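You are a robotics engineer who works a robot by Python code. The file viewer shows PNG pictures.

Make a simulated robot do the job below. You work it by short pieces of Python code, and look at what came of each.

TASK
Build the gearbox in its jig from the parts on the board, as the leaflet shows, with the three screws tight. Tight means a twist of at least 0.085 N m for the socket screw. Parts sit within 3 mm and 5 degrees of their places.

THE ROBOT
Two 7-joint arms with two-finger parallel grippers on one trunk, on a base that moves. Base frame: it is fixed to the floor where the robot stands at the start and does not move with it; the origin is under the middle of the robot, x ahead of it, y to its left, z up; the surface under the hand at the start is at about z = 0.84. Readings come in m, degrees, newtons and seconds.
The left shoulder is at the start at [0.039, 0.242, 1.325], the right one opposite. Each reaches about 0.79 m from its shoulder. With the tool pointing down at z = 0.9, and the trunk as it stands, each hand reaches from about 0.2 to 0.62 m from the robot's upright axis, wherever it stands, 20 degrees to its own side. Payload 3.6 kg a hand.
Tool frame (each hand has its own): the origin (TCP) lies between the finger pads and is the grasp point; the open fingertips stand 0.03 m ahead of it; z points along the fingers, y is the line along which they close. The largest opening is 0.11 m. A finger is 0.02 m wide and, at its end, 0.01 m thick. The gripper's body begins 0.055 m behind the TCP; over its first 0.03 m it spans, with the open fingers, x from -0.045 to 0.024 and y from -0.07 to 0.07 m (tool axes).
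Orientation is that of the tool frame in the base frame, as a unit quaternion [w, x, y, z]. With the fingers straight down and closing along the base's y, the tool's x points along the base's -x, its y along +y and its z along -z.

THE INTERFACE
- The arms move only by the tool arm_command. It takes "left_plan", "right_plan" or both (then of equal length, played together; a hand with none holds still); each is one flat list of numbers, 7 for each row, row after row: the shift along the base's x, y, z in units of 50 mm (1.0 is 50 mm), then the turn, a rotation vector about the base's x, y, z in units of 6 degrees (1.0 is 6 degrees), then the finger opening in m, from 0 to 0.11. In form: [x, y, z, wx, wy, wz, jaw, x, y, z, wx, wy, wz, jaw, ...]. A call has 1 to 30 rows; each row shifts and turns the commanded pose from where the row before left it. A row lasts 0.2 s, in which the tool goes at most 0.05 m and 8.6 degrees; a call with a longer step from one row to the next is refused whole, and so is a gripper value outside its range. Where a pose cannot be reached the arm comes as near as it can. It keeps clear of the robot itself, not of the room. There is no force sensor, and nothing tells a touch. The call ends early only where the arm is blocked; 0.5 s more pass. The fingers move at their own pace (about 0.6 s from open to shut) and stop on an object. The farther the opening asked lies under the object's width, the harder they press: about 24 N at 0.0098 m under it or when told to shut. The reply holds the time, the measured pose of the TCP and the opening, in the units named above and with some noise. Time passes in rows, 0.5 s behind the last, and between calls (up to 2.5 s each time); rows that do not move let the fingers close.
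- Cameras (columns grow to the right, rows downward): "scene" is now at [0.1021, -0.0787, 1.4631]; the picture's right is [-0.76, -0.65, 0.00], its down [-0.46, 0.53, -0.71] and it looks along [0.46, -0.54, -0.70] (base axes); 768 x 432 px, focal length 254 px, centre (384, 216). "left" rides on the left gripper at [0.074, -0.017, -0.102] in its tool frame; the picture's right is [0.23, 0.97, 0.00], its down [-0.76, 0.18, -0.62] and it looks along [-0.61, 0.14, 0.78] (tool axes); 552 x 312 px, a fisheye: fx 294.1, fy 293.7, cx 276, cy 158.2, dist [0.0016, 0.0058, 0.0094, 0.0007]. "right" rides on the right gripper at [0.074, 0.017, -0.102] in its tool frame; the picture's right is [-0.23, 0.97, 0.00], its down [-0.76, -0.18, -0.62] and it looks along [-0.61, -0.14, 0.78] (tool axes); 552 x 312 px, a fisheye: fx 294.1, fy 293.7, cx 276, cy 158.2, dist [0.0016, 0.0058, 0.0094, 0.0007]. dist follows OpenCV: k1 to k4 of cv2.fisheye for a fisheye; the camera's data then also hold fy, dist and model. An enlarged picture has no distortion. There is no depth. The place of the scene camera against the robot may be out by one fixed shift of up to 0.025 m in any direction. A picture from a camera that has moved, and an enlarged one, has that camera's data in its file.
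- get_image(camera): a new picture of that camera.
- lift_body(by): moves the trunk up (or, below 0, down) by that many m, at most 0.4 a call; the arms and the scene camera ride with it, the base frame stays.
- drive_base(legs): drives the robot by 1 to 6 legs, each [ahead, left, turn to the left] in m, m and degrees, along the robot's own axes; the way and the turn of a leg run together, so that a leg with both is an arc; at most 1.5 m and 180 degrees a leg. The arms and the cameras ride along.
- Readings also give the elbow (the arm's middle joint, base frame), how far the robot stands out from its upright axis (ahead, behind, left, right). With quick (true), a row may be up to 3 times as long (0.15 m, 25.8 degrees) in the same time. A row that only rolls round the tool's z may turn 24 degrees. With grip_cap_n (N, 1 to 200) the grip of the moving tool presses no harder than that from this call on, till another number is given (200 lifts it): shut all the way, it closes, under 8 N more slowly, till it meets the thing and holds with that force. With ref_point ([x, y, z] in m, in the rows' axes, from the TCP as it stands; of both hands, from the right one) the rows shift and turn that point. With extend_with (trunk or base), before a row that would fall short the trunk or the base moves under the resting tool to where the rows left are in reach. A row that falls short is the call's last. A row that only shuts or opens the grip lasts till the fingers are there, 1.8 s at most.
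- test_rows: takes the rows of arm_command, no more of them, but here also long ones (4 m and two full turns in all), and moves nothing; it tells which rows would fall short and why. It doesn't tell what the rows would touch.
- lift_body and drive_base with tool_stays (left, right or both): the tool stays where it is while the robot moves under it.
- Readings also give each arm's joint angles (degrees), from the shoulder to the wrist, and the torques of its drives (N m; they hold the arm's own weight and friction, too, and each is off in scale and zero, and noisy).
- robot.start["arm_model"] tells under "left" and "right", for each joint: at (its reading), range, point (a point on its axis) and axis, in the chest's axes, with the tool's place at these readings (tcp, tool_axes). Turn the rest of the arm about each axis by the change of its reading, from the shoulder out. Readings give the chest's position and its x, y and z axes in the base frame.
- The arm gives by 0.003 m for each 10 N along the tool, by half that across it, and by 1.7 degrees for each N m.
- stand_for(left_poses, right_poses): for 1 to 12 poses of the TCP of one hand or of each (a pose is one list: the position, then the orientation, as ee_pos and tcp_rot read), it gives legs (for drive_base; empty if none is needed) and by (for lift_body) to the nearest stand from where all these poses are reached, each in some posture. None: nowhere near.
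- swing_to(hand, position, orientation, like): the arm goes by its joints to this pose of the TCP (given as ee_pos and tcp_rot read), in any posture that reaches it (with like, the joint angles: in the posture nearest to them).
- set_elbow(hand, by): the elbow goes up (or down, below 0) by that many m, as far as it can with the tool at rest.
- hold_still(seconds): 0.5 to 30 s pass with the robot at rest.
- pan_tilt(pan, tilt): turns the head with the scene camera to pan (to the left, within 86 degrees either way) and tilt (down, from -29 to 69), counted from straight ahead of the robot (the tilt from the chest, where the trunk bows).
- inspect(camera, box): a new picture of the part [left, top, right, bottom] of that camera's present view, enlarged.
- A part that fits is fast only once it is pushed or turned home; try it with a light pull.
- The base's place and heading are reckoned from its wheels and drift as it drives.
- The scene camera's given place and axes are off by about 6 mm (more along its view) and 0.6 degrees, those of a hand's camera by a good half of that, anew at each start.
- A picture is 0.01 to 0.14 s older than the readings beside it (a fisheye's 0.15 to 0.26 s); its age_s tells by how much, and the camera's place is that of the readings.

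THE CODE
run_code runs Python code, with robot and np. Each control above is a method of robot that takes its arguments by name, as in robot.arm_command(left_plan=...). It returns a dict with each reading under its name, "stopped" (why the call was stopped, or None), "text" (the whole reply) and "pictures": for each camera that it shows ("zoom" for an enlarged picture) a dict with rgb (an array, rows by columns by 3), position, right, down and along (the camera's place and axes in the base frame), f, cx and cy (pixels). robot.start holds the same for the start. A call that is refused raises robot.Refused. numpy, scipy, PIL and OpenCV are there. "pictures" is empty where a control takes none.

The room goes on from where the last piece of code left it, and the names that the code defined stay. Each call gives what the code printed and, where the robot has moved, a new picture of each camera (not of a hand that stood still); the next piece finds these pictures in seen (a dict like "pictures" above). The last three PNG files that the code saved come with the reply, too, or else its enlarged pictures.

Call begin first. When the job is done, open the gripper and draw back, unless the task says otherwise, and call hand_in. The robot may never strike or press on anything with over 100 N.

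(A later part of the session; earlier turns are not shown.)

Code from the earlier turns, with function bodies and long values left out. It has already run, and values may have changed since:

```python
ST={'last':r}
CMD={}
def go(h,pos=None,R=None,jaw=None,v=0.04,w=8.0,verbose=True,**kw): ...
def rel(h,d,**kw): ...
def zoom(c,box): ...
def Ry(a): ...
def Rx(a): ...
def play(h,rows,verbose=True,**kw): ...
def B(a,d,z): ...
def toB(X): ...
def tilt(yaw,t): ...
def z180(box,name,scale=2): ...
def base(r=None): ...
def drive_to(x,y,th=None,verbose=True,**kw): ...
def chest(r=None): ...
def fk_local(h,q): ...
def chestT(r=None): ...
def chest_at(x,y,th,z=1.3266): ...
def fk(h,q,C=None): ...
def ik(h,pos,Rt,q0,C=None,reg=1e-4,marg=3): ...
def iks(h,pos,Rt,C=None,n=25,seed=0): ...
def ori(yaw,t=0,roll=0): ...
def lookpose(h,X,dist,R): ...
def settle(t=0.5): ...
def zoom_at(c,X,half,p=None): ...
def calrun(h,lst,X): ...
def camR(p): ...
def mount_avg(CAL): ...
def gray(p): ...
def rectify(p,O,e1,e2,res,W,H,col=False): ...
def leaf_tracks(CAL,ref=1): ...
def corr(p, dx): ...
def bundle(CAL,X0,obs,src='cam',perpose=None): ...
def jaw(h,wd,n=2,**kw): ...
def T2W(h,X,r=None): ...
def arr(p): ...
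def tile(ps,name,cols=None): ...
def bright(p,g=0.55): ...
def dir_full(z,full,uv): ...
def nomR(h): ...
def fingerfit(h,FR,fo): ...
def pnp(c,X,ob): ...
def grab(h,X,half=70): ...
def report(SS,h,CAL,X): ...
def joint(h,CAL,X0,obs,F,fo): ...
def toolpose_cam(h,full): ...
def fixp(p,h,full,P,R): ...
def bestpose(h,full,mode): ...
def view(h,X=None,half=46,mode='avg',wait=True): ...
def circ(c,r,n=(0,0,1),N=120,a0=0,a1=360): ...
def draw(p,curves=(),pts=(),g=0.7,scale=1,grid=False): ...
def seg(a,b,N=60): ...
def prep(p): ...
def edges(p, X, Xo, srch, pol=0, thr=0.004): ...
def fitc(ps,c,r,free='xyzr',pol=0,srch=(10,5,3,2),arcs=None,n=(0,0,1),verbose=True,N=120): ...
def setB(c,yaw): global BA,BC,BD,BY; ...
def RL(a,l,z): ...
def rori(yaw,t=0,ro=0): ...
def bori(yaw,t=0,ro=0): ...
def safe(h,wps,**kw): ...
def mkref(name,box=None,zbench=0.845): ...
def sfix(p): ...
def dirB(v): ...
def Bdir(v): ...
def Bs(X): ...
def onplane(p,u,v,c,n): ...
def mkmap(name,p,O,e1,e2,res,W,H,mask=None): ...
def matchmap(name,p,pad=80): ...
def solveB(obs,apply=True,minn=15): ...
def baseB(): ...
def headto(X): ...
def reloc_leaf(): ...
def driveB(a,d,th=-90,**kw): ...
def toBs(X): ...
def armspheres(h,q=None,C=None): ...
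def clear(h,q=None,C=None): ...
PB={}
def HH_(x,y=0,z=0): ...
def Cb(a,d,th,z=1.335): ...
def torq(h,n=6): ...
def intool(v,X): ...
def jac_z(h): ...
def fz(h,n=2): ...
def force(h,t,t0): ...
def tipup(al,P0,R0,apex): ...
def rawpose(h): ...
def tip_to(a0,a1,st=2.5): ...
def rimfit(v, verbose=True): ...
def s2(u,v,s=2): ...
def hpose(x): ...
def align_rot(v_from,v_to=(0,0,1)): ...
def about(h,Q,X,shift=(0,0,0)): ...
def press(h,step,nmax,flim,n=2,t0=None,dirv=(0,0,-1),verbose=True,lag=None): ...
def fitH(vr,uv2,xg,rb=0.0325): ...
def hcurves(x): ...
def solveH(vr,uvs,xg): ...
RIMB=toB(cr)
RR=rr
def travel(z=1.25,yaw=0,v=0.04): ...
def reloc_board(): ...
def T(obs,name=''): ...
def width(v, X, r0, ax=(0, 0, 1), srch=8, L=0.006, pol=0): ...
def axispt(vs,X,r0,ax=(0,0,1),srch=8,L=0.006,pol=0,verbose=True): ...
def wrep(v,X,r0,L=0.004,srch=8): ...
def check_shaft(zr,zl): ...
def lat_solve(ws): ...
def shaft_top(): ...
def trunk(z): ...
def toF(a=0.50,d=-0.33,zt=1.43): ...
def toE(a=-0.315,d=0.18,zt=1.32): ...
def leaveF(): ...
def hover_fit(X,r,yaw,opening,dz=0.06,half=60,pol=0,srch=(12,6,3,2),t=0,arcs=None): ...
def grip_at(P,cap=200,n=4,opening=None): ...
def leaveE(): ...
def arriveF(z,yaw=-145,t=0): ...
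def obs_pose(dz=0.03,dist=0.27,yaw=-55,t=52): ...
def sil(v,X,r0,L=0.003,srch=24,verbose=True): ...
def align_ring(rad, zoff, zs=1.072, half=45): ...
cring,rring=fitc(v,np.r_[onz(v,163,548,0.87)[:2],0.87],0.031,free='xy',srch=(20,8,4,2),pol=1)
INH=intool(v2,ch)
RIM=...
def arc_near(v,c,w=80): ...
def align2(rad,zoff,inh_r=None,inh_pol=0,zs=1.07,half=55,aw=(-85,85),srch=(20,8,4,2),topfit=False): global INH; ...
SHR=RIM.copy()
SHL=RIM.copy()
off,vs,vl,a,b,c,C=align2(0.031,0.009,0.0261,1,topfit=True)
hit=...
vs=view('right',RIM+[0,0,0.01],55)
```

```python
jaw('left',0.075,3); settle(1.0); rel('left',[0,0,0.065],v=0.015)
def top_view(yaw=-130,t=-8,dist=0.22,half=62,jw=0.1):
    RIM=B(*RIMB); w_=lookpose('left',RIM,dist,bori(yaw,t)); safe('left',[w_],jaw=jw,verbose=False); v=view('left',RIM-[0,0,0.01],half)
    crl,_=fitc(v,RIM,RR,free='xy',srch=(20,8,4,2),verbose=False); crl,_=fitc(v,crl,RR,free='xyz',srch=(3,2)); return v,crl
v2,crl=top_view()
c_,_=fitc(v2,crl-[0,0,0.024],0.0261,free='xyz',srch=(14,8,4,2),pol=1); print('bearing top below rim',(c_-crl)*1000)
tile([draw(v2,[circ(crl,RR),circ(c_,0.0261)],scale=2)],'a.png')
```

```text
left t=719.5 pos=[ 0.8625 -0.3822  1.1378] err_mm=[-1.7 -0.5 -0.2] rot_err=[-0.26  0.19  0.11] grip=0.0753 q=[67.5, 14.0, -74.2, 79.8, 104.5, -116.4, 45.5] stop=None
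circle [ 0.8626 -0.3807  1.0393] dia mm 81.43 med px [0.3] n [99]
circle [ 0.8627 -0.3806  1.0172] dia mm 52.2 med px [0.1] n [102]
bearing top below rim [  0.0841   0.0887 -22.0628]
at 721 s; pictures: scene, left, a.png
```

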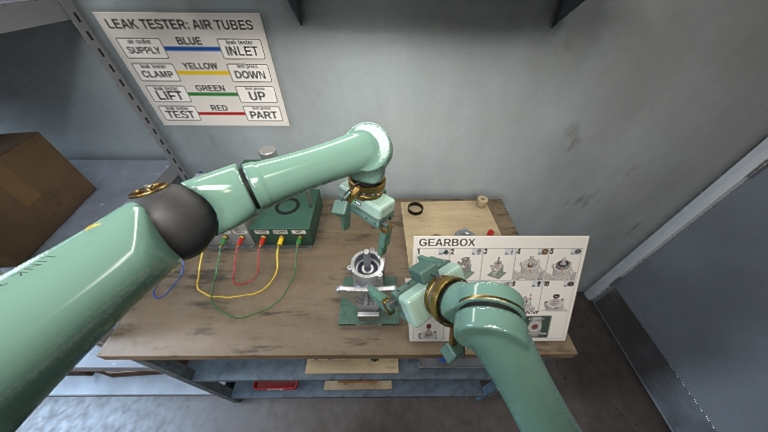

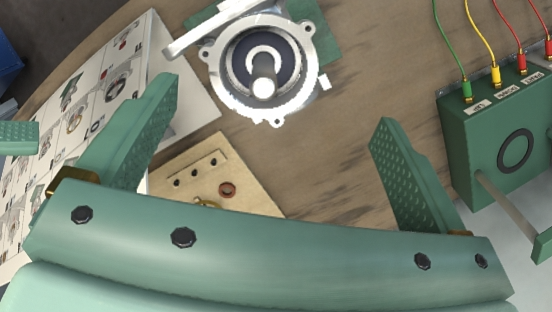

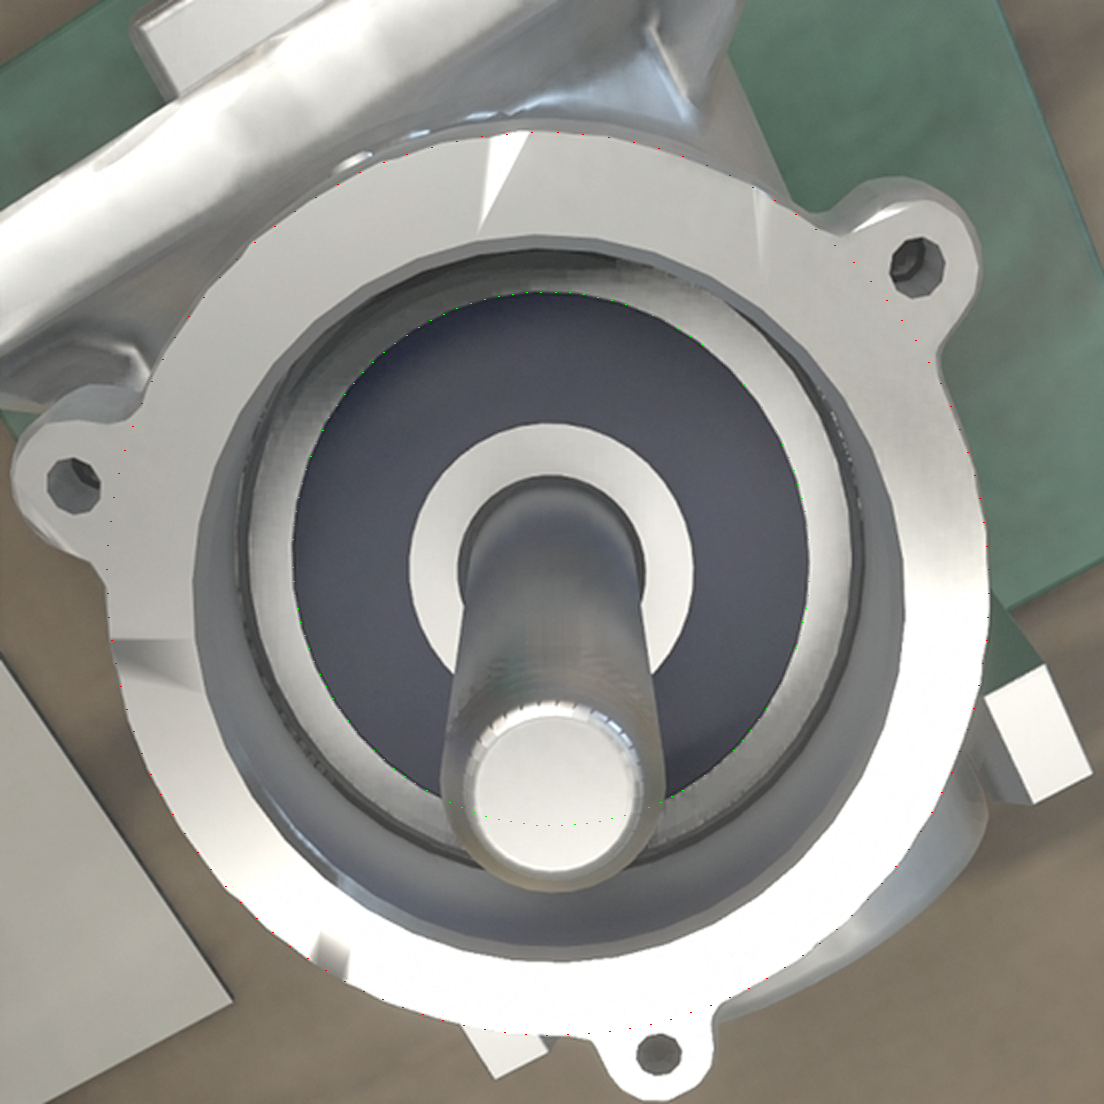

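```python
dep0=(c_-crl)[2]
Rw=bori(-145)
r=safe('left',[(np.r_[SHL[:2],1.145],Rw)],jaw=0.026)
r=safe('left',[(np.r_[SHL[:2],1.056],Rw)],v=0.012)
hit=press('left',0.002,14,28)
vl=view('left',RIM-[0,0,0.02],80,mode='cmd')
rel('left',[0,0,0.012],v=0.004,verbose=False); go('left',np.r_[SHL[:2],1.14],v=0.015)
v2,crl=top_view()
c_,_=fitc(v2,crl-[0,0,0.023],0.0261,free='xyz',srch=(8,4,2),pol=1); print('bearing top below rim',(c_-crl)*1000,'before',dep0)
tile([draw(vl),draw(v2,[circ(crl,RR),circ(c_,0.0261)])],'a.png')
```

```text
left t=722.0 pos=[ 0.8626 -0.3824  1.145 ] err_mm=[-1.3 -0.6 -0. ] rot_err=[-0.04  0.23 -0.11] grip=0.0258 q=[67.9, 13.9, -73.3, 80.1, 105.8, -118.2, 46.4] stop=None
left t=724.2 pos=[ 0.8634 -0.3829  1.0549] err_mm=[-0.5 -1.1 -1.1] rot_err=[-0.02  0.11 -0.11] grip=0.0258 q=[58.9, 11.2, -73.9, 71.2, 91.2, -106.3, 34.9] stop=None
1.054 err [-0.4  0.3 -0.5] F [ 0.2 -0.6  0.2]
1.052 err [-0.5  0.1 -1.4] F [-0.5  1.2 -0.9]
1.05 err [-0.4 -0.1 -0.3] F [-0.6  1.1 -0.5]
1.048 err [0.1 0.1 0. ] F [-1.   1.4 -1.3]
1.046 err [ 0.   0.3 -1. ] F [-1.7  3.  -3.1]
1.044 err [-1.2  0.5  0.3] F [ 1.6 -1.5  4.5]
1.042 err [-1.2  0.5  2.3] F [ 2.9 -3.2  8.8]
1.04 err [-1.2  0.5  4.3] F [ 1.9 -0.3 11.1]
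1.038 err [-1.2  0.5  6.3] F [ 2.6 -0.9 15.5]
1.036 err [-1.2  0.4  8.3] F [ 3.7 -0.7 21.4]
1.034 err [-1.2  0.4 10.3] F [ 4.8 -1.8 24.8]
1.032 err [-1.2  0.4 12.3] F [ 4.1  0.1 29.4]
left t=747.0 pos=[ 0.8628 -0.3816  1.139 ] err_mm=[-1.1  0.2 -1. ] rot_err=[-0.13  0.09  0.  ] grip=0.0259 q=[67.5, 13.9, -73.7, 80.1, 105.0, -117.3, 46.2] stop=None
circle [ 0.8627 -0.3799  1.0397] dia mm 81.43 med px [0.28] n [99]
circle [ 0.8628 -0.3798  1.0176] dia mm 52.2 med px [0.07] n [103]
bearing top below rim [  0.1221   0.1091 -22.0105] before -0.022062801911943986
at 749 s; pictures: scene, a.png
```

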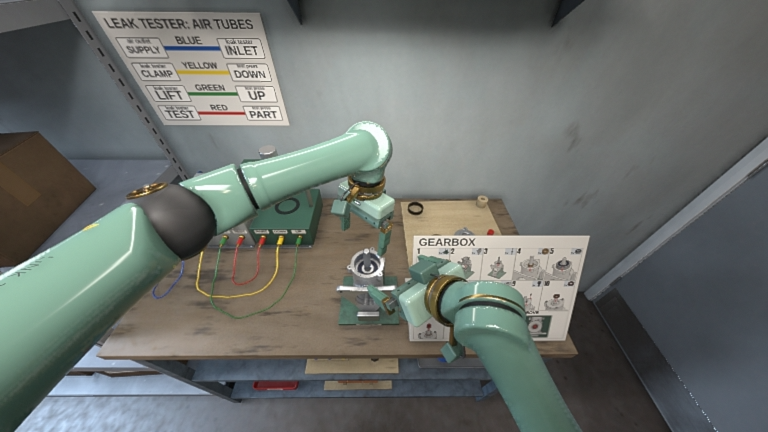

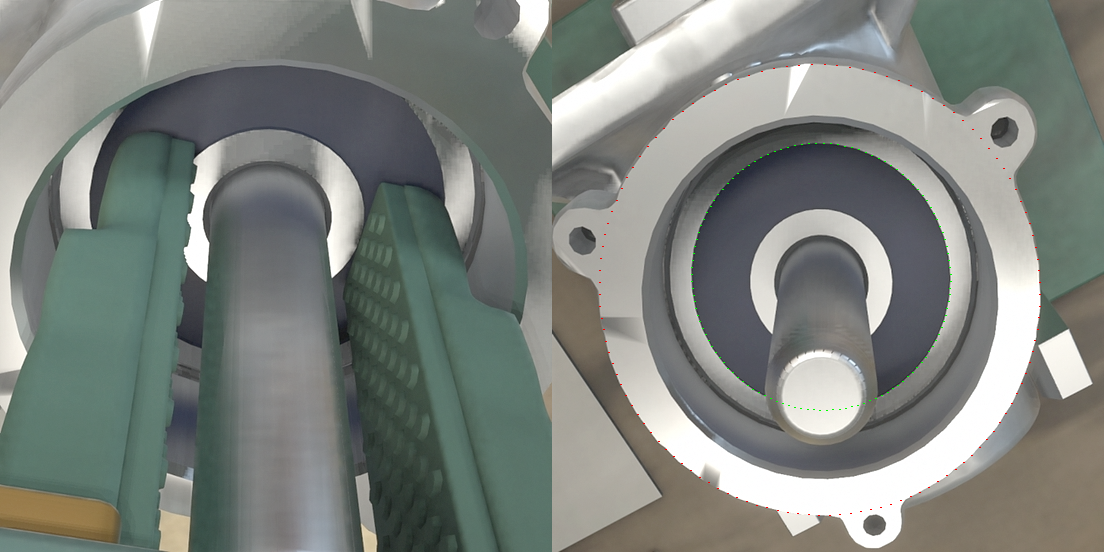

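```python
PB['ring']=toB(cring) if False else np.array([0.3582,0.525,0.87])
if leaveF() and toE(d=0.195):
    v=reloc_board()
    X=B(*PB['ring']); VP=[]
    for y,t,d in [(-30,15,0.2),(-90,0,0.2)]:
        w_=lookpose('left',X,d,bori(y,t)); print(toB(w_[0]))
        if safe('left',[w_],jaw=0.1): print(clear('left')); VP.append(view('left',X,70,mode='cmd'))
    cg_,rg_=fitc(VP,X,0.031,srch=(16,8,4,2)); print(toB(cg_)); _,ri_=fitc(VP,cg_,0.027,free='r',srch=(6,3,2))
    tile([draw(v,[circ(cg_,rg_),circ(cg_,ri_),circ(np.r_[cg_[:2],0.85],rg_)]) for v in VP],'a.png')
```

```text
reloc n 561 shift mm [4.  2.9] yaw 0.41 med px 0.7
base in bench [ -0.1051  -0.4681 -90.7356]
reloc n 87 shift mm [-1.9  3.7] yaw 0.13 med px 0.27
[0.3379 0.5034 0.958 ]
left t=776.3 pos=[ 0.5724 -0.6706  0.9554] err_mm=[-1.3  1.1 -2.6] rot_err=[ 0.16 -0.01 -0.07] grip=0.0999 q=[19.0, 92.6, -54.3, 87.2, 91.8, -51.7, 78.9] stop=None
{'leaf': 0.159, 'il': 12, 'wall': 0.043, 'iw': 31, 'elbow': array([0.24, 0.25, 1.32])}
[0.3667 0.5203 0.9624]
left t=778.7 pos=[ 0.5973 -0.6956  0.9599] err_mm=[ 0.2 -0.  -2.5] rot_err=[ 0.05 -0.25 -0.13] grip=0.0999 q=[28.6, 79.3, -45.8, 60.0, 114.1, -80.4, -0.9] stop=None
{'leaf': 0.124, 'il': 9, 'wall': 0.038, 'iw': 32, 'elbow': array([0.23, 0.29, 1.26])}
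circle [ 0.5879 -0.7005  0.865 ] dia mm 61.35 med px [0.69, 0.84] n [20, 41]
[0.3591 0.5275 0.865 ]
circle [ 0.5879 -0.7005  0.865 ] dia mm 53.68 med px [0.51, 0.99] n [23, 37]
at 779 s; pictures: scene, right, left, a.png
```

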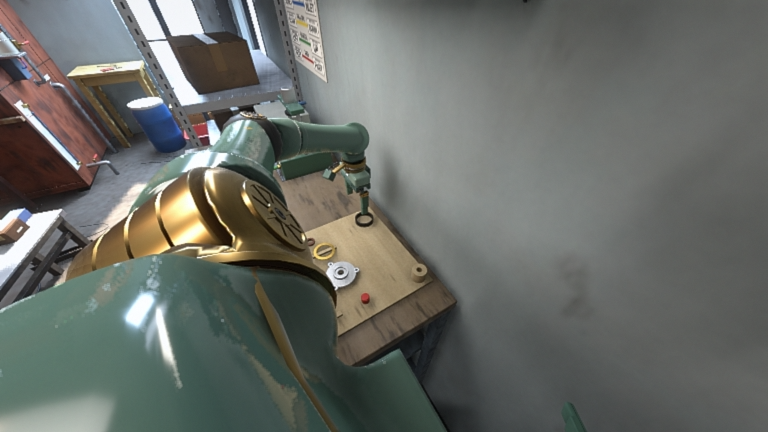

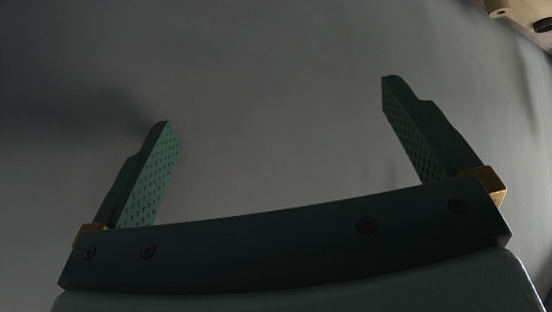

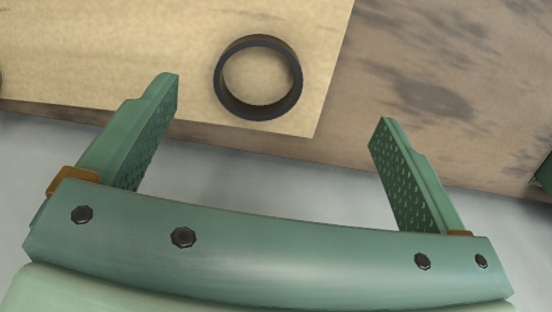

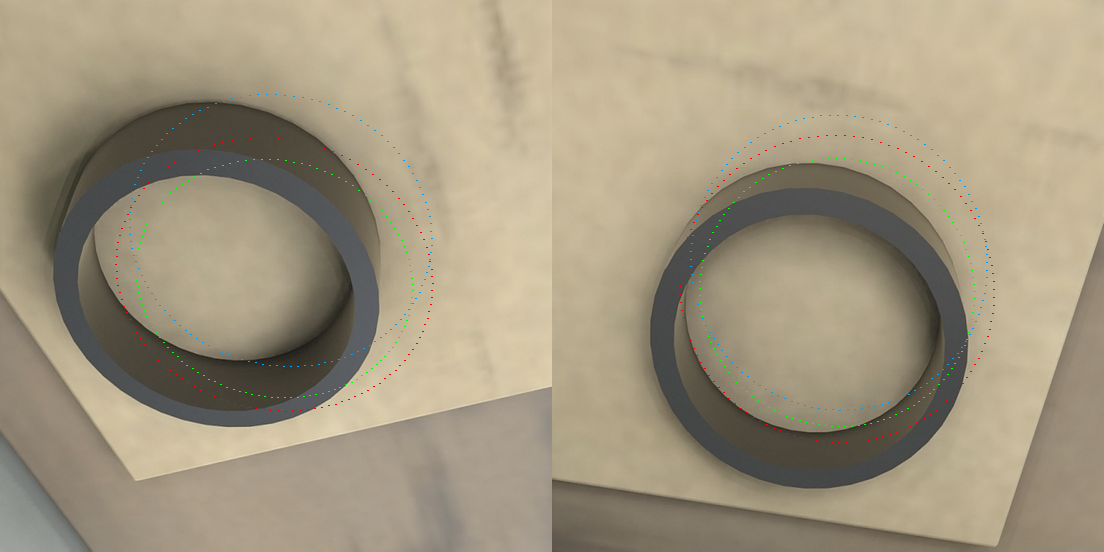

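```python
c=T([(VP[0],216,290),(VP[1],257,338)],'ring')
BL=[1,0.3,-1.3]
cg_,rg_=fitc(VP,c,0.031,srch=(10,5,3,2),pol=BL); print(toB(cg_)); _,ri_=fitc(VP,cg_,0.0265,free='r',srch=(6,3,2),pol=[-x for x in BL])
a0=arc_near(VP[0],cg_); cb_,_=fitc(VP[0],np.r_[cg_[:2],0.85],rg_,free='z',srch=(10,4,2),pol=1,arcs=[[(a0-50,a0+50)]]); print('height',cg_[2]-cb_[2])
tile([draw(v,[circ(cg_,rg_),circ(cg_,ri_),circ(cb_,rg_)]) for v in VP],'a.png')
```

```text
ring [0.3553 0.5368 0.8654] [1.22, 1.22]
circle [ 0.582  -0.7082  0.8699] dia mm 62.18 med px [1.08, 0.21] n [36, 120]
[0.3556 0.5365 0.8699]
circle [ 0.582  -0.7082  0.8699] dia mm 53.18 med px [1.13, 0.17] n [36, 120]
circle [ 0.582  -0.7082  0.8524] dia mm 62.18 med px [0.89] n [27]
height 0.017554435895547615
at 779 s; pictures: a.png
```

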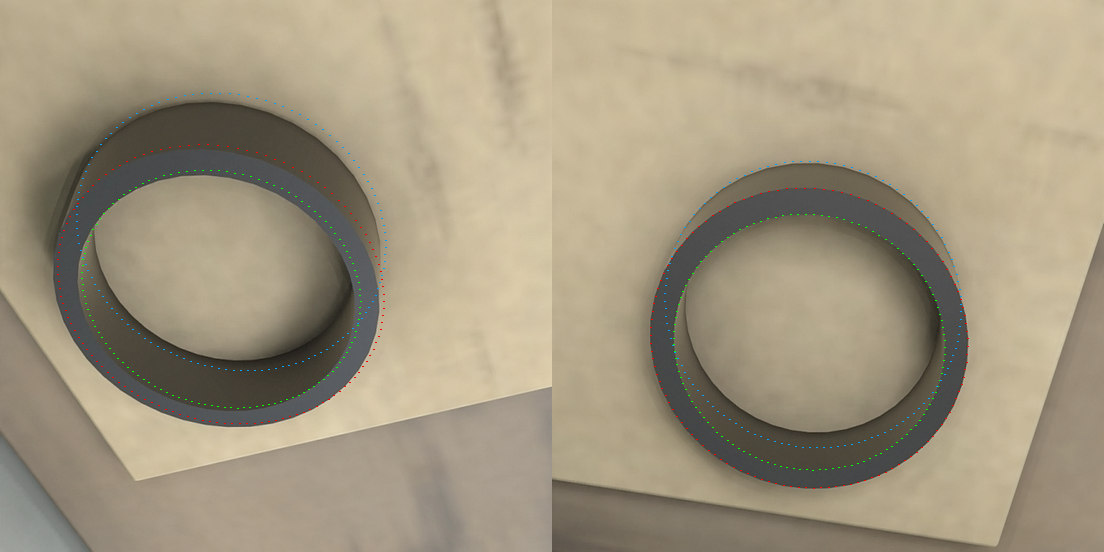

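```python
RG=0.0312
c,c2,v=hover_fit(cg_,RG,-90,0.085,dz=0.07,half=90,pol=BL)
grip_at(np.r_[c[:2],cg_[2]+0.0215])
rel('left',[0,0,0.05],v=0.012)
v2=view('left',T2W('left',[0,0,0.0215]),95,mode='cmd')
ch,_=fitc(v2,T2W('left',[0,0,0.0215]),RG,free='xyz',pol=BL); INH=intool(v2,ch); print('in tool',INH); _,RGI=fitc(v2,ch,0.0267,free='r',pol=[-x for x in BL],srch=(6,3,2))
tile([draw(v2,[circ(ch,RG)])],'b.png')
if abs(ST['last']['left_grip_width']-0.063)<0.004 and leaveE() and toF():
    obs_pose(0.03); arriveF(1.089+0.006+0.017+INH[2]); RIM=B(*RIMB)
    r=go('left',np.r_[RIM[:2],1.0397+0.006+0.017+INH[2]],v=0.01)
    vs=view('right',RIM+[0,0,0.015],55); vl=view('left',RIM+[0,0,0.01],110,mode='cmd')
    tile([draw(vs,[circ(RIM,RR)]),draw(vl,[circ(RIM,RR)])],'a.png')
```

```text
circle [ 0.5821 -0.7085  0.8699] dia mm 62.4 med px [0.42] n [101]
shift [0.1 0.2 0. ] free-z [-0.2  0.5 -1.8] {'leaf': 0.116, 'il': 9, 'wall': 0.023, 'iw': 32, 'elbow': array([0.22, 0.3 , 1.24])}
left t=782.4 pos=[ 0.5826 -0.7083  0.8887] err_mm=[ 0.5  0.2 -2.7] rot_err=[-0.02 -0.16  0.12] grip=0.0845 q=[31.4, 66.5, -45.6, 46.1, 106.2, -76.9, -6.3] stop=None
grip 0.0625
left t=785.0 pos=[ 0.5814 -0.7082  0.94  ] err_mm=[-0.7  0.3 -1.4] rot_err=[-0.02 -0.16  0.12] grip=0.0625 q=[30.4, 74.2, -44.7, 56.9, 109.8, -81.4, 0.6] stop=None
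circle [ 0.5819 -0.7082  0.9182] dia mm 62.4 med px [0.32] n [105]
in tool [ 0.0002 -0.0003  0.0232]
circle [ 0.5819 -0.7082  0.9182] dia mm 53.47 med px [0.33] n [120]
reloc n 477 shift mm [-0.4 -2.6] yaw -0.08 med px 0.37
base in bench [  0.4741  -0.434  -90.0828]
reloc n 385 shift mm [ 4.1 -4. ] yaw -0.08 med px 0.14
base in bench [  0.4987  -0.324  -89.9058]
left t=813.6 pos=[ 0.8674 -0.3809  1.1368] err_mm=[-2.1  0.   1.6] rot_err=[ 0.04 -0.23  0.2 ] grip=0.0625 q=[58.3, 8.7, -59.2, 78.5, 100.3, -131.9, 49.3] stop=None
left t=815.1 pos=[ 0.8672 -0.3796  1.0864] err_mm=[-2.3  1.3  0.5] rot_err=[ 0.04 -0.23  0.2 ] grip=0.0625 q=[53.2, 7.7, -59.1, 74.4, 89.8, -123.5, 40.7] stop=None
at 816 s; pictures: scene, right, left, b.png, a.png
```

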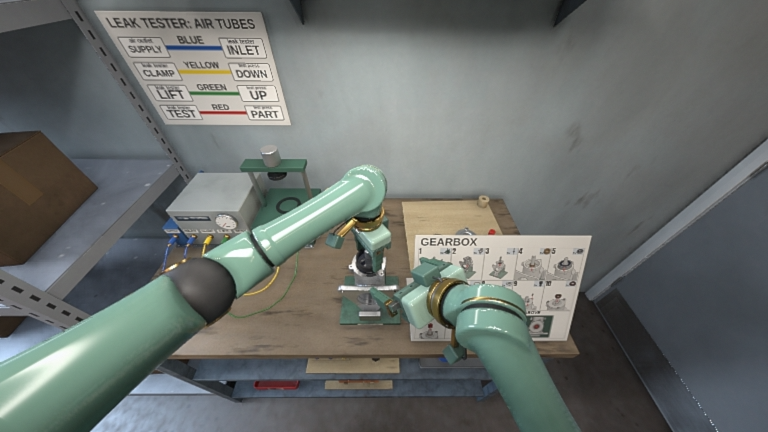

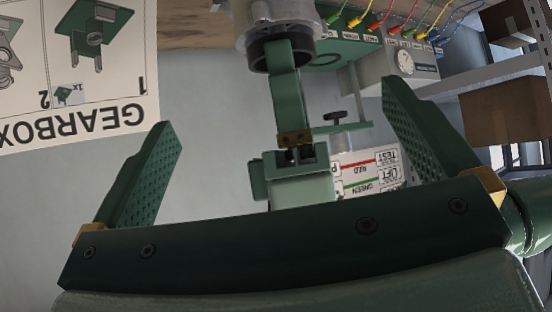

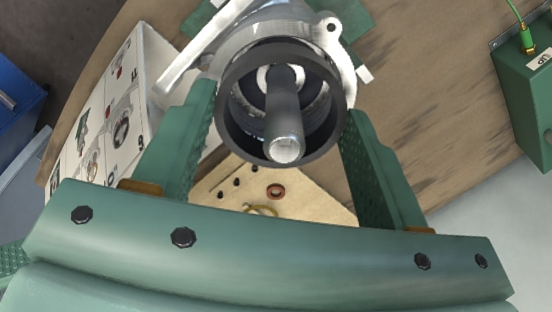

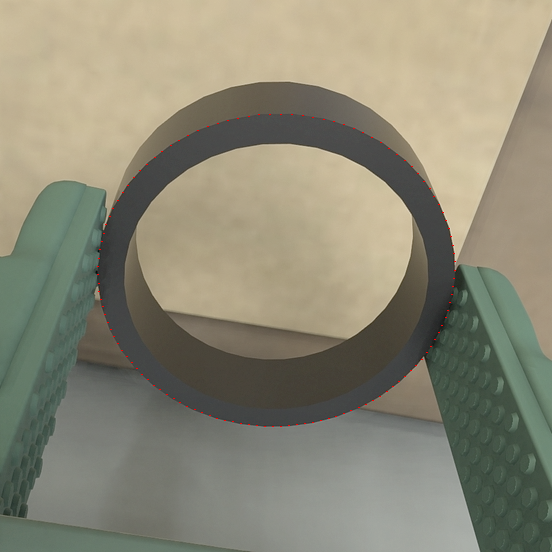

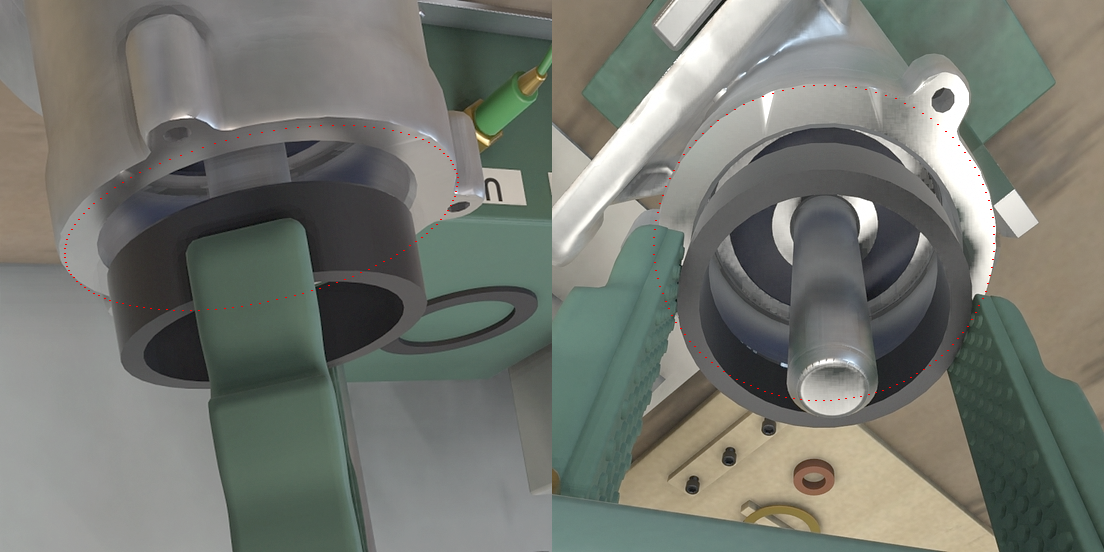

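```python
def align_rim(rad,zoff,topr=None,toppol=0,aw=(-80,80),awr=(-120,120)):
    vs=view('right',np.r_[SHR[:2],1.052],55); vl=view('left',np.r_[SHL[:2],1.05],110,mode='cmd',wait=False)
    C=CMD['left'][0]+CMD['left'][1].apply(INH)
    a0=arc_near(vs,SHR); a,_=fitc(vs,np.r_[SHR[:2],RIMB[2]],RR,free='xy',srch=(8,4,2),arcs=[[(a0+awr[0],a0+awr[1])]],verbose=False)
    a0=arc_near(vl,SHL); c,_=fitc(vl,np.r_[SHL[:2],RIMB[2]],RR,free='xy',srch=(8,4,2),arcs=[[(a0+aw[0],a0+aw[1])]],verbose=False)
    s2_,c2=sil(vl,np.r_[c[:2],1.07],0.00843,L=0.006,srch=8)
    if topr: b,_=fitc(vs,np.r_[(a+C-c)[:2],C[2]],topr,free='xyz',pol=toppol,srch=(10,5,3,2)); d=a-vs['position']; s1=np.cross(d,[0,0,1]); s1/=np.linalg.norm(s1)
    else: s1,b=sil(vs,np.r_[(a+C-c)[:2],C[2]-zoff],rad,L=0.002,srch=10)
    off=lat_solve([(s1,(b-a)@s1),(s2_,(C-(c+c2)/2)@s2_)]); print('part - rim',np.round(dirB(off)*1000,2),'left only',np.round(dirB(C-c)[:2]*1000,2))
    SHR[:]=a; SHL[:]=c
    return off,vs,vl,a,b,c,C
SHR=RIM.copy(); SHL=RIM.copy()
off,vs,vl,a,b,c,C=align_rim(RG,0.008)
rel('left',-off+[0,0,0.003],verbose=False); rel('left',[0,0,-0.006],v=0.003,verbose=False)
off,vs,vl,a,b,c,C=align_rim(RG,0.008)
tile([draw(vs,[circ(a,RR),circ(b,RG)]),draw(vl,[circ(c,RR),circ(C,RG)])],'a.png')
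```

```text
sil z 1.07 off -0.23 dia 16.92
  sil z 1.055 off 0.47 dia 63.03
part - rim [-1.04 -0.25  0.  ] left only [-0.67 -0.54]
  sil z 1.07 off -0.27 dia 16.92
  sil z 1.052 off 0.34 dia 62.99
part - rim [0.09 0.   0.  ] left only [ 0.39 -0.15]
at 818 s; pictures: scene, a.png
```

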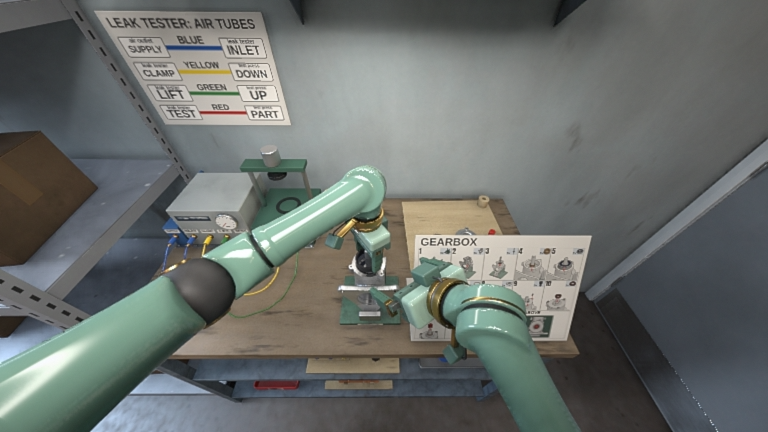

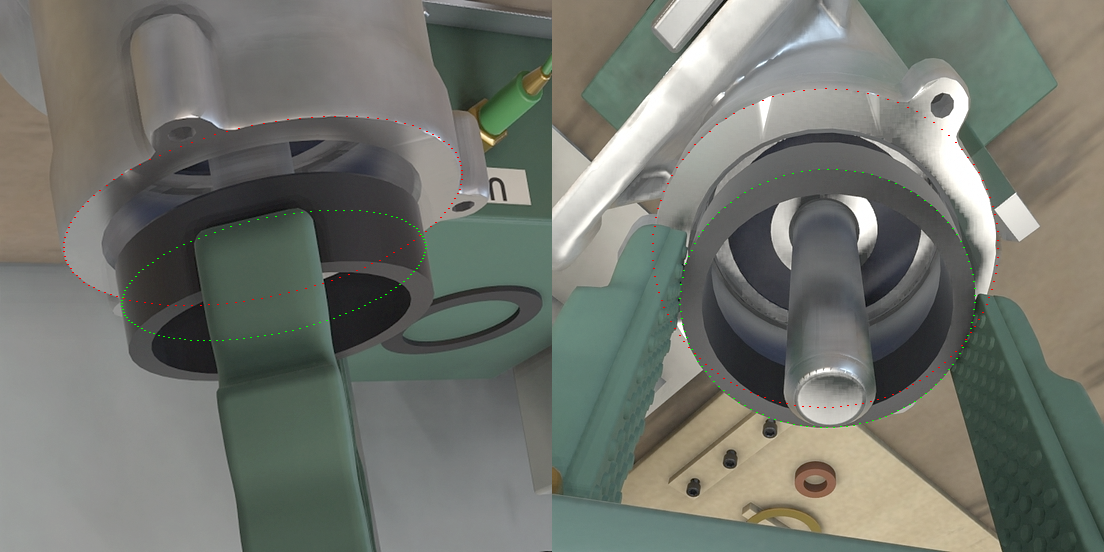

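```python
n=6; hit=press('left',(CMD['left'][0][2]-1.0715)/n,n,6)
vs=view('right',np.r_[SHR[:2],1.045],55); tile([draw(vs)],'a.png')
```

```text
1.081 err [-3.3 -1.1  1.8] F [0.3 0.1 0.3]
1.0791 err [-1.2 -0.2  1.7] F [ 1.1 -3.1  1.3]
1.0772 err [-1.9 -1.2  1. ] F [ 1.2 -2.8  1.3]
1.0753 err [-1.9 -1.7  0.5] F [-0.3 -1.2  0.3]
1.0734 err [-1.5 -0.4 -1. ] F [ 0.4 -0.8  1.6]
1.0715 err [-2.3 -0.4 -1.1] F [-2.1  2.6 -1.4]
at 829 s; pictures: scene, left, a.png
```

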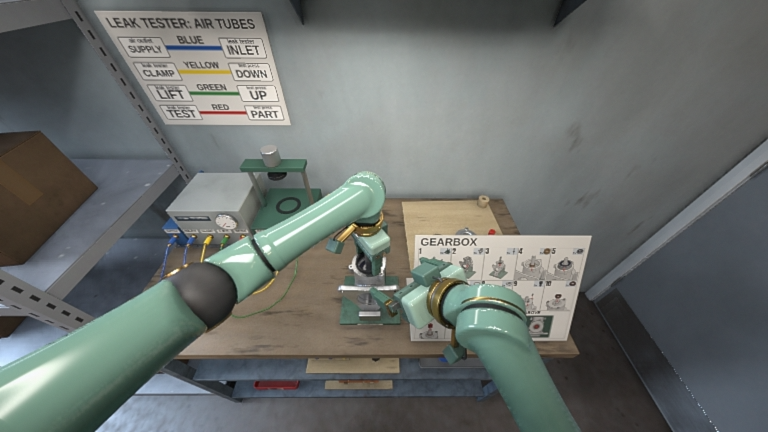

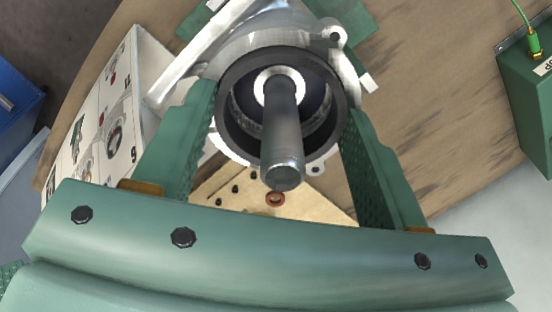

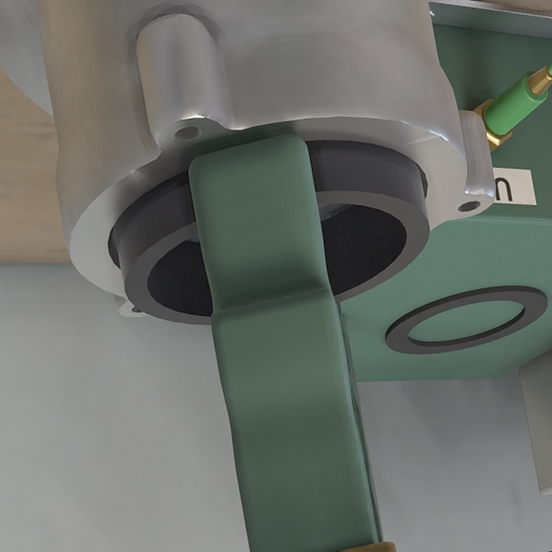

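```python
jaw('left',0.075,3); settle(1.0); rel('left',[0,0,0.065],v=0.015)
v2,crl=top_view()
c_,_=fitc(v2,crl-[0,0,0.006],RGI,free='xyz',srch=(10,5,3,2)); print('ring top below rim',(c_-crl)*1000)
vs=view('right',np.r_[SHR[:2],1.04],45)
tile([draw(v2,[circ(crl,RR),circ(c_,RGI)],g=0.5),draw(vs,g=0.5)],'a.png')
```

```text
left t=832.8 pos=[ 0.8684 -0.3799  1.1352] err_mm=[-2.   1.6 -1.3] rot_err=[ 0.02 -0.11  0.2 ] grip=0.0747 q=[57.9, 9.0, -58.9, 79.2, 100.4, -132.3, 49.6] stop=None
circle [ 0.8692 -0.3806  1.0393] dia mm 81.43 med px [0.29] n [98]
circle [ 0.8697 -0.3807  1.0329] dia mm 53.47 med px [0.1] n [113]
ring top below rim [ 0.4363 -0.1243 -6.4366]
at 835 s; pictures: scene, left, a.png
```

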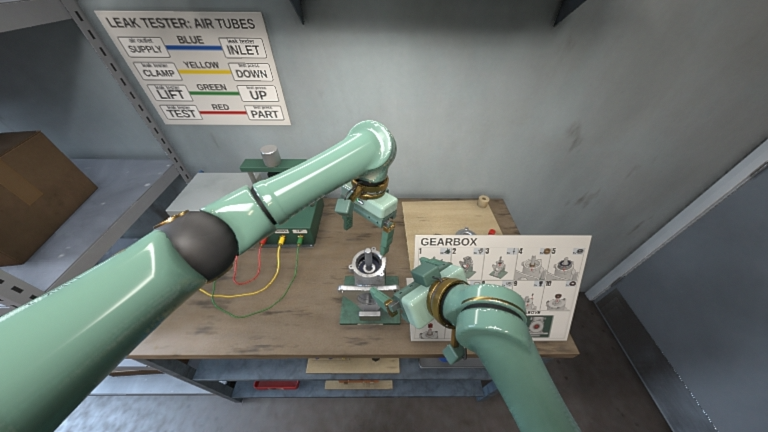

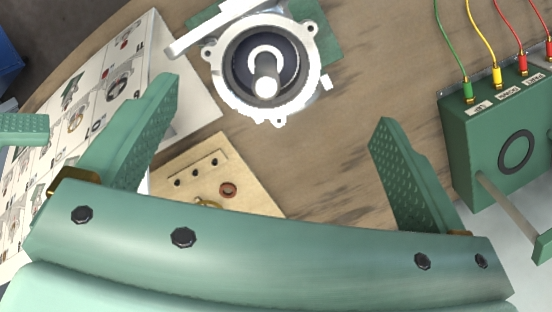

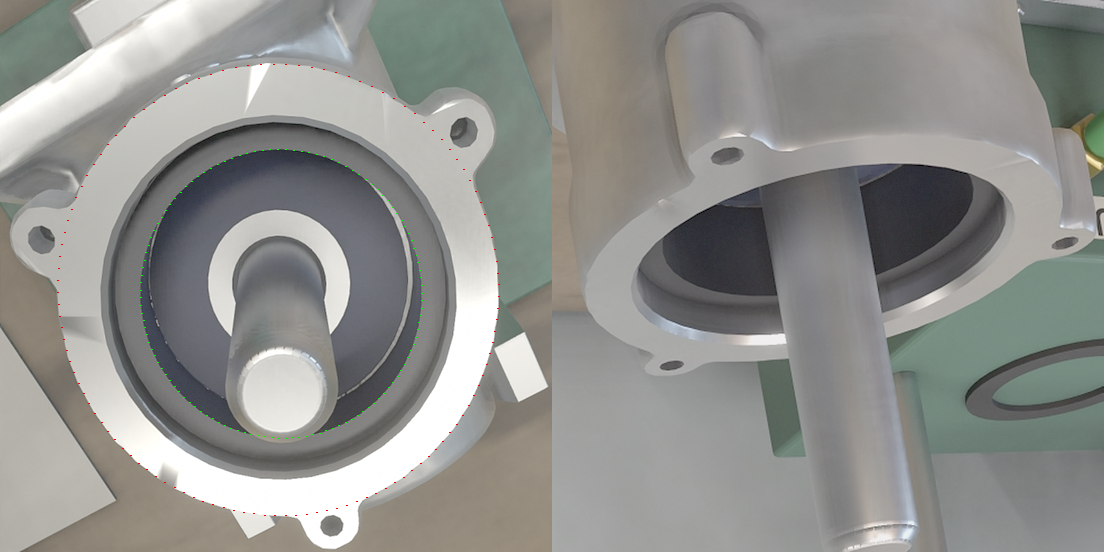

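```python
if leaveF() and toE():
    v=reloc_board()
    X=B(*PB['shim']); VP=[]
    for y,t,d in [(-10,25,0.19),(-170,20,0.19),(-90,0,0.19)]:
        w_=lookpose('left',X,d,bori(y,t)); print(toB(w_[0]))
        if safe('left',[(B(0.29,0.39,1.0),bori((y+ (-90))/2,0)),w_],jaw=0.1): print(clear('left')); VP.append(view('left',X,70))
    YL=[-1,-0.6,1.6]
    csh,rsh=fitc(VP,X,0.0315,srch=(10,5,3,2),pol=YL); print(toB(csh)); _,rshi=fitc(VP,csh,0.0234,free='r',srch=(6,3,2),pol=[-x for x in YL])
    tile([draw(v,[circ(csh,rsh),circ(csh,rshi)]) for v in VP],'a.png')
```

```text
reloc n 581 shift mm [2.8 4.1] yaw 0.19 med px 0.73
base in bench [ -0.0949  -0.4608 -90.2964]
reloc n 82 shift mm [-1.  -0.6] yaw 0.11 med px 0.31
[0.2601 0.3557 0.9324]
left t=863.3 pos=[ 0.544  -0.5068  0.9314] err_mm=[ 0.3  0.3 -1. ] rot_err=[ 0.04 -0.09  0.26] grip=0.0999 q=[26.5, 102.4, -85.1, 118.6, 45.3, -54.9, 152.7] stop=None
{'leaf': 0.087, 'il': 17, 'wall': 0.18, 'iw': 31, 'elbow': array([0.24, 0.21, 1.36])}
[0.3245 0.3746 0.9353]
left t=868.6 pos=[ 0.6014 -0.5443  0.9337] err_mm=[ 0.4 -2.1 -1.6] rot_err=[ 0.18 -0.07  0.17] grip=0.0999 q=[-55.0, 110.0, -30.4, 69.0, -3.6, 58.3, 2.9] stop=None
{'leaf': 0.127, 'il': 18, 'wall': 0.157, 'iw': 30, 'elbow': array([0.22, 0.31, 1.34])}
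[0.3031 0.3698 0.9406]
left t=872.1 pos=[ 0.5816 -0.5318  0.9394] err_mm=[ 0.1  0.2 -1.2] rot_err=[ 0.34  0.12 -0.02] grip=0.0999 q=[-55.0, 127.8, -41.5, 94.9, 39.1, 23.7, 69.5] stop=None
{'leaf': 0.078, 'il': 33, 'wall': 0.171, 'iw': 9, 'elbow': array([0.18, 0.38, 1.39])}
circle [ 0.5734 -0.5313  0.8583] dia mm 63.02 med px [0.22, 1.06, 0.21] n [114, 72, 120]
[0.2951 0.3712 0.8583]
circle [ 0.5734 -0.5313  0.8583] dia mm 46.98 med px [0.58, 0.77, 0.87] n [114, 95, 120]
at 873 s; pictures: scene, right, left, a.png
```

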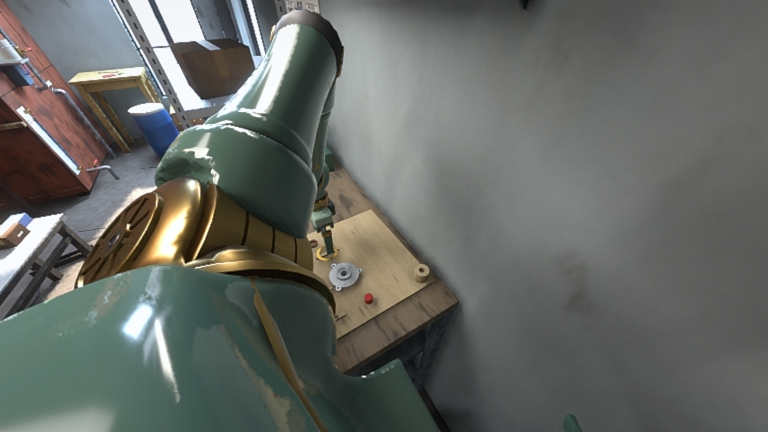

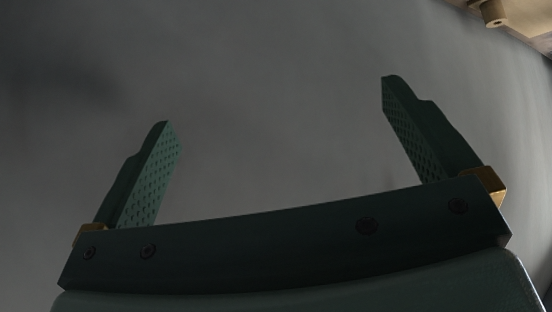

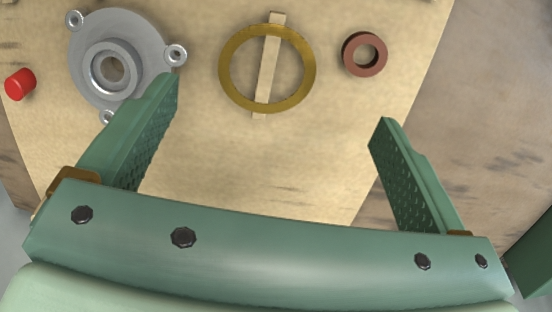

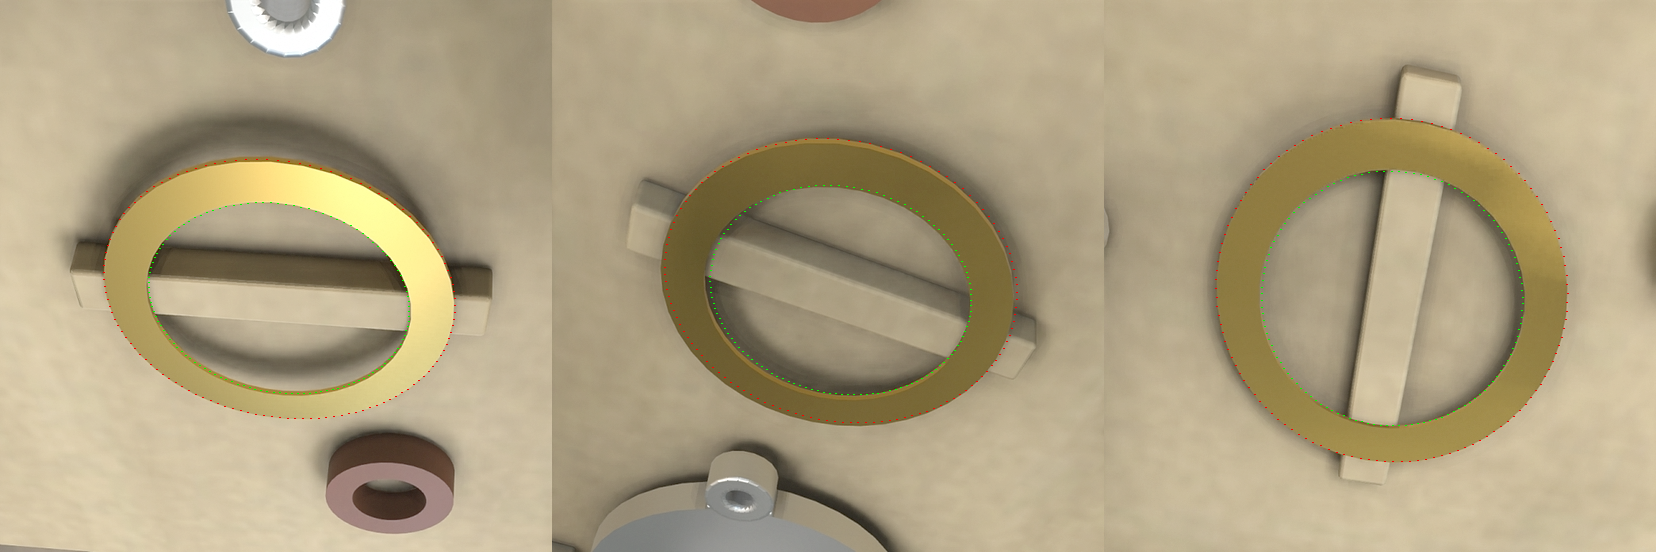

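```python
PB['shim']=toB(csh)
Pt=B(0.25,0.39,1.10); Rt=bori(-90)
r=safe('left',[(Pt,Rt)],v=0.03); print(clear('left'))
q0=np.array(ST['last']['left_joint angles']); qg,e=ik('left',Pt,Rt,[60,105,-70,105,125,-90,35]); print(np.round(qg),e)
for t in np.linspace(0,1,9):
    q=q0+(qg-q0)*t; print(round(t,2),np.round(toB(fk('left',q)[0]),3),clear('left',q),round(armspheres('left',q)[:,2].max(),2))
```

```text
STOPPED: stopped in row 6 (left hand): the arm was blocked; the commanded pose is now the measured one []
left t=875.0 pos=[ 0.5344 -0.5327  1.0589] err_mm=[  9.4   5.  -41.1] rot_err=[ 0.39 -0.13  0.14] grip=0.0999 q=[-31.9, 144.4, -55.5, 113.5, 24.6, 26.1, 82.7] stop=stopped in row 6 (left hand): the arm was blocked; the commanded pose is now the measured one
{'leaf': 0.099, 'il': 33, 'wall': 0.175, 'iw': 32, 'elbow': array([0.12, 0.37, 1.51])}
[ 64. 118. -79. 116. 120. -84.  23.] 1.058779576411588e-05
0.0 [0.257 0.383 1.059] {'leaf': 0.099, 'il': 33, 'wall': 0.175, 'iw': 32, 'elbow': array([0.12, 0.37, 1.51])} 1.51
0.12 [0.298 0.406 1.082] {'leaf': 0.102, 'il': 33, 'wall': 0.166, 'iw': 32, 'elbow': array([0.14, 0.32, 1.52])} 1.52
0.25 [0.333 0.411 1.104] {'leaf': 0.103, 'il': 33, 'wall': 0.169, 'iw': 32, 'elbow': array([0.15, 0.28, 1.53])} 1.53
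0.38 [0.356 0.402 1.117] {'leaf': 0.101, 'il': 33, 'wall': 0.177, 'iw': 35, 'elbow': array([0.17, 0.23, 1.52])} 1.52
0.5 [0.363 0.388 1.118] {'leaf': 0.097, 'il': 33, 'wall': 0.187, 'iw': 32, 'elbow': array([0.18, 0.19, 1.5 ])} 1.5
0.62 [0.353 0.376 1.11 ] {'leaf': 0.096, 'il': 33, 'wall': 0.193, 'iw': 32, 'elbow': array([0.19, 0.16, 1.48])} 1.48
0.75 [0.327 0.373 1.1  ] {'leaf': 0.101, 'il': 33, 'wall': 0.191, 'iw': 32, 'elbow': array([0.2 , 0.14, 1.45])} 1.45
0.88 [0.291 0.379 1.095] {'leaf': 0.112, 'il': 33, 'wall': 0.182, 'iw': 32, 'elbow': array([0.21, 0.12, 1.42])} 1.42
1.0 [0.25 0.39 1.1 ] {'leaf': 0.129, 'il': 33, 'wall': 0.168, 'iw': 32, 'elbow': array([0.21, 0.12, 1.38])} 1.38
at 875 s; pictures: scene, left
```

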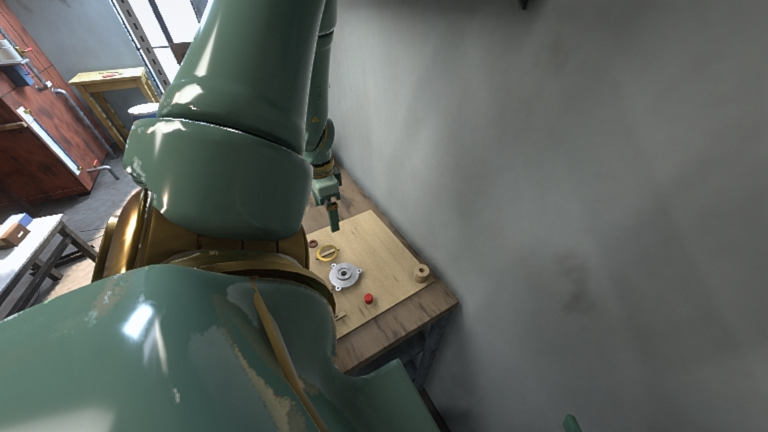

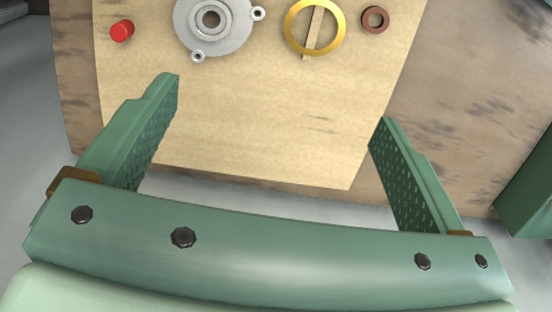

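```python
print(ST['last']['left_joint torques'])
r=rel('left',[0,0,-0.075],v=0.02); print(r['left_joint torques'])
_clear0=clear
def clear(h,q=None,C=None):
    d=_clear0(h,q,C); S=armspheres(h,q,C); X=toBs(S[:,:3])
    near=np.c_[np.clip(X[:,0],-0.012,0.8),np.clip(X[:,1],0.37,0.62),np.full(len(X),1.565)]
    d['shelf']=round(float((np.linalg.norm(X-near,axis=1)-S[:,3]).min()),3); return d
print(clear('left'))
Pt=CMD['left'][0].copy(); q0=np.array(ST['last']['left_joint angles']); qg,e=ik('left',Pt,Rt,[85,105,-105,100,115,-70,25]); print(np.round(qg),e)
for t in np.linspace(0,1,9):
    q=q0+(qg-q0)*t; print(round(t,2),np.round(toB(fk('left',q)[0]),3),clear('left',q))
```

```text
[7.52, 8.52, -1.58, -2.23, -0.03, 0.19, 0.04]
left t=876.3 pos=[ 0.5351 -0.5311  0.9831] err_mm=[ 0.7  1.6 -0.8] rot_err=[0. 0. 0.] grip=0.0999 q=[-40.5, 133.4, -46.0, 108.5, 27.9, 15.9, 84.0] stop=None
[7.25, 8.85, -1.23, -1.09, 0.11, 0.05, 0.02]
{'leaf': 0.078, 'il': 33, 'wall': 0.175, 'iw': 32, 'elbow': array([0.16, 0.37, 1.45]), 'shelf': 0.056}
[  81.  110. -110.  109.  102.  -69.   19.] 8.467256030368944e-06
0.0 [0.258 0.382 0.985] {'leaf': 0.078, 'il': 33, 'wall': 0.175, 'iw': 32, 'elbow': array([0.16, 0.37, 1.45]), 'shelf': 0.056}
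0.12 [0.31  0.394 1.02 ] {'leaf': 0.076, 'il': 33, 'wall': 0.175, 'iw': 32, 'elbow': array([0.18, 0.32, 1.47]), 'shelf': 0.043}
0.25 [0.35  0.386 1.045] {'leaf': 0.066, 'il': 33, 'wall': 0.188, 'iw': 32, 'elbow': array([0.19, 0.27, 1.48]), 'shelf': 0.068}
0.38 [0.374 0.367 1.054] {'leaf': 0.051, 'il': 33, 'wall': 0.207, 'iw': 32, 'elbow': array([0.2 , 0.23, 1.47]), 'shelf': 0.111}
0.5 [0.379 0.347 1.046] {'leaf': 0.038, 'il': 33, 'wall': 0.223, 'iw': 32, 'elbow': array([0.21, 0.19, 1.45]), 'shelf': 0.155}
0.62 [0.366 0.337 1.027] {'leaf': 0.032, 'il': 33, 'wall': 0.229, 'iw': 32, 'elbow': array([0.21, 0.16, 1.43]), 'shelf': 0.196}
0.75 [0.338 0.34  1.005] {'leaf': 0.038, 'il': 33, 'wall': 0.222, 'iw': 32, 'elbow': array([0.22, 0.14, 1.39]), 'shelf': 0.224}
0.88 [0.3   0.357 0.989] {'leaf': 0.054, 'il': 33, 'wall': 0.203, 'iw': 32, 'elbow': array([0.22, 0.13, 1.36]), 'shelf': 0.232}
1.0 [0.258 0.383 0.984] {'leaf': 0.078, 'il': 33, 'wall': 0.175, 'iw': 32, 'elbow': array([0.23, 0.14, 1.33]), 'shelf': 0.234}
at 876 s; pictures: scene, left
```

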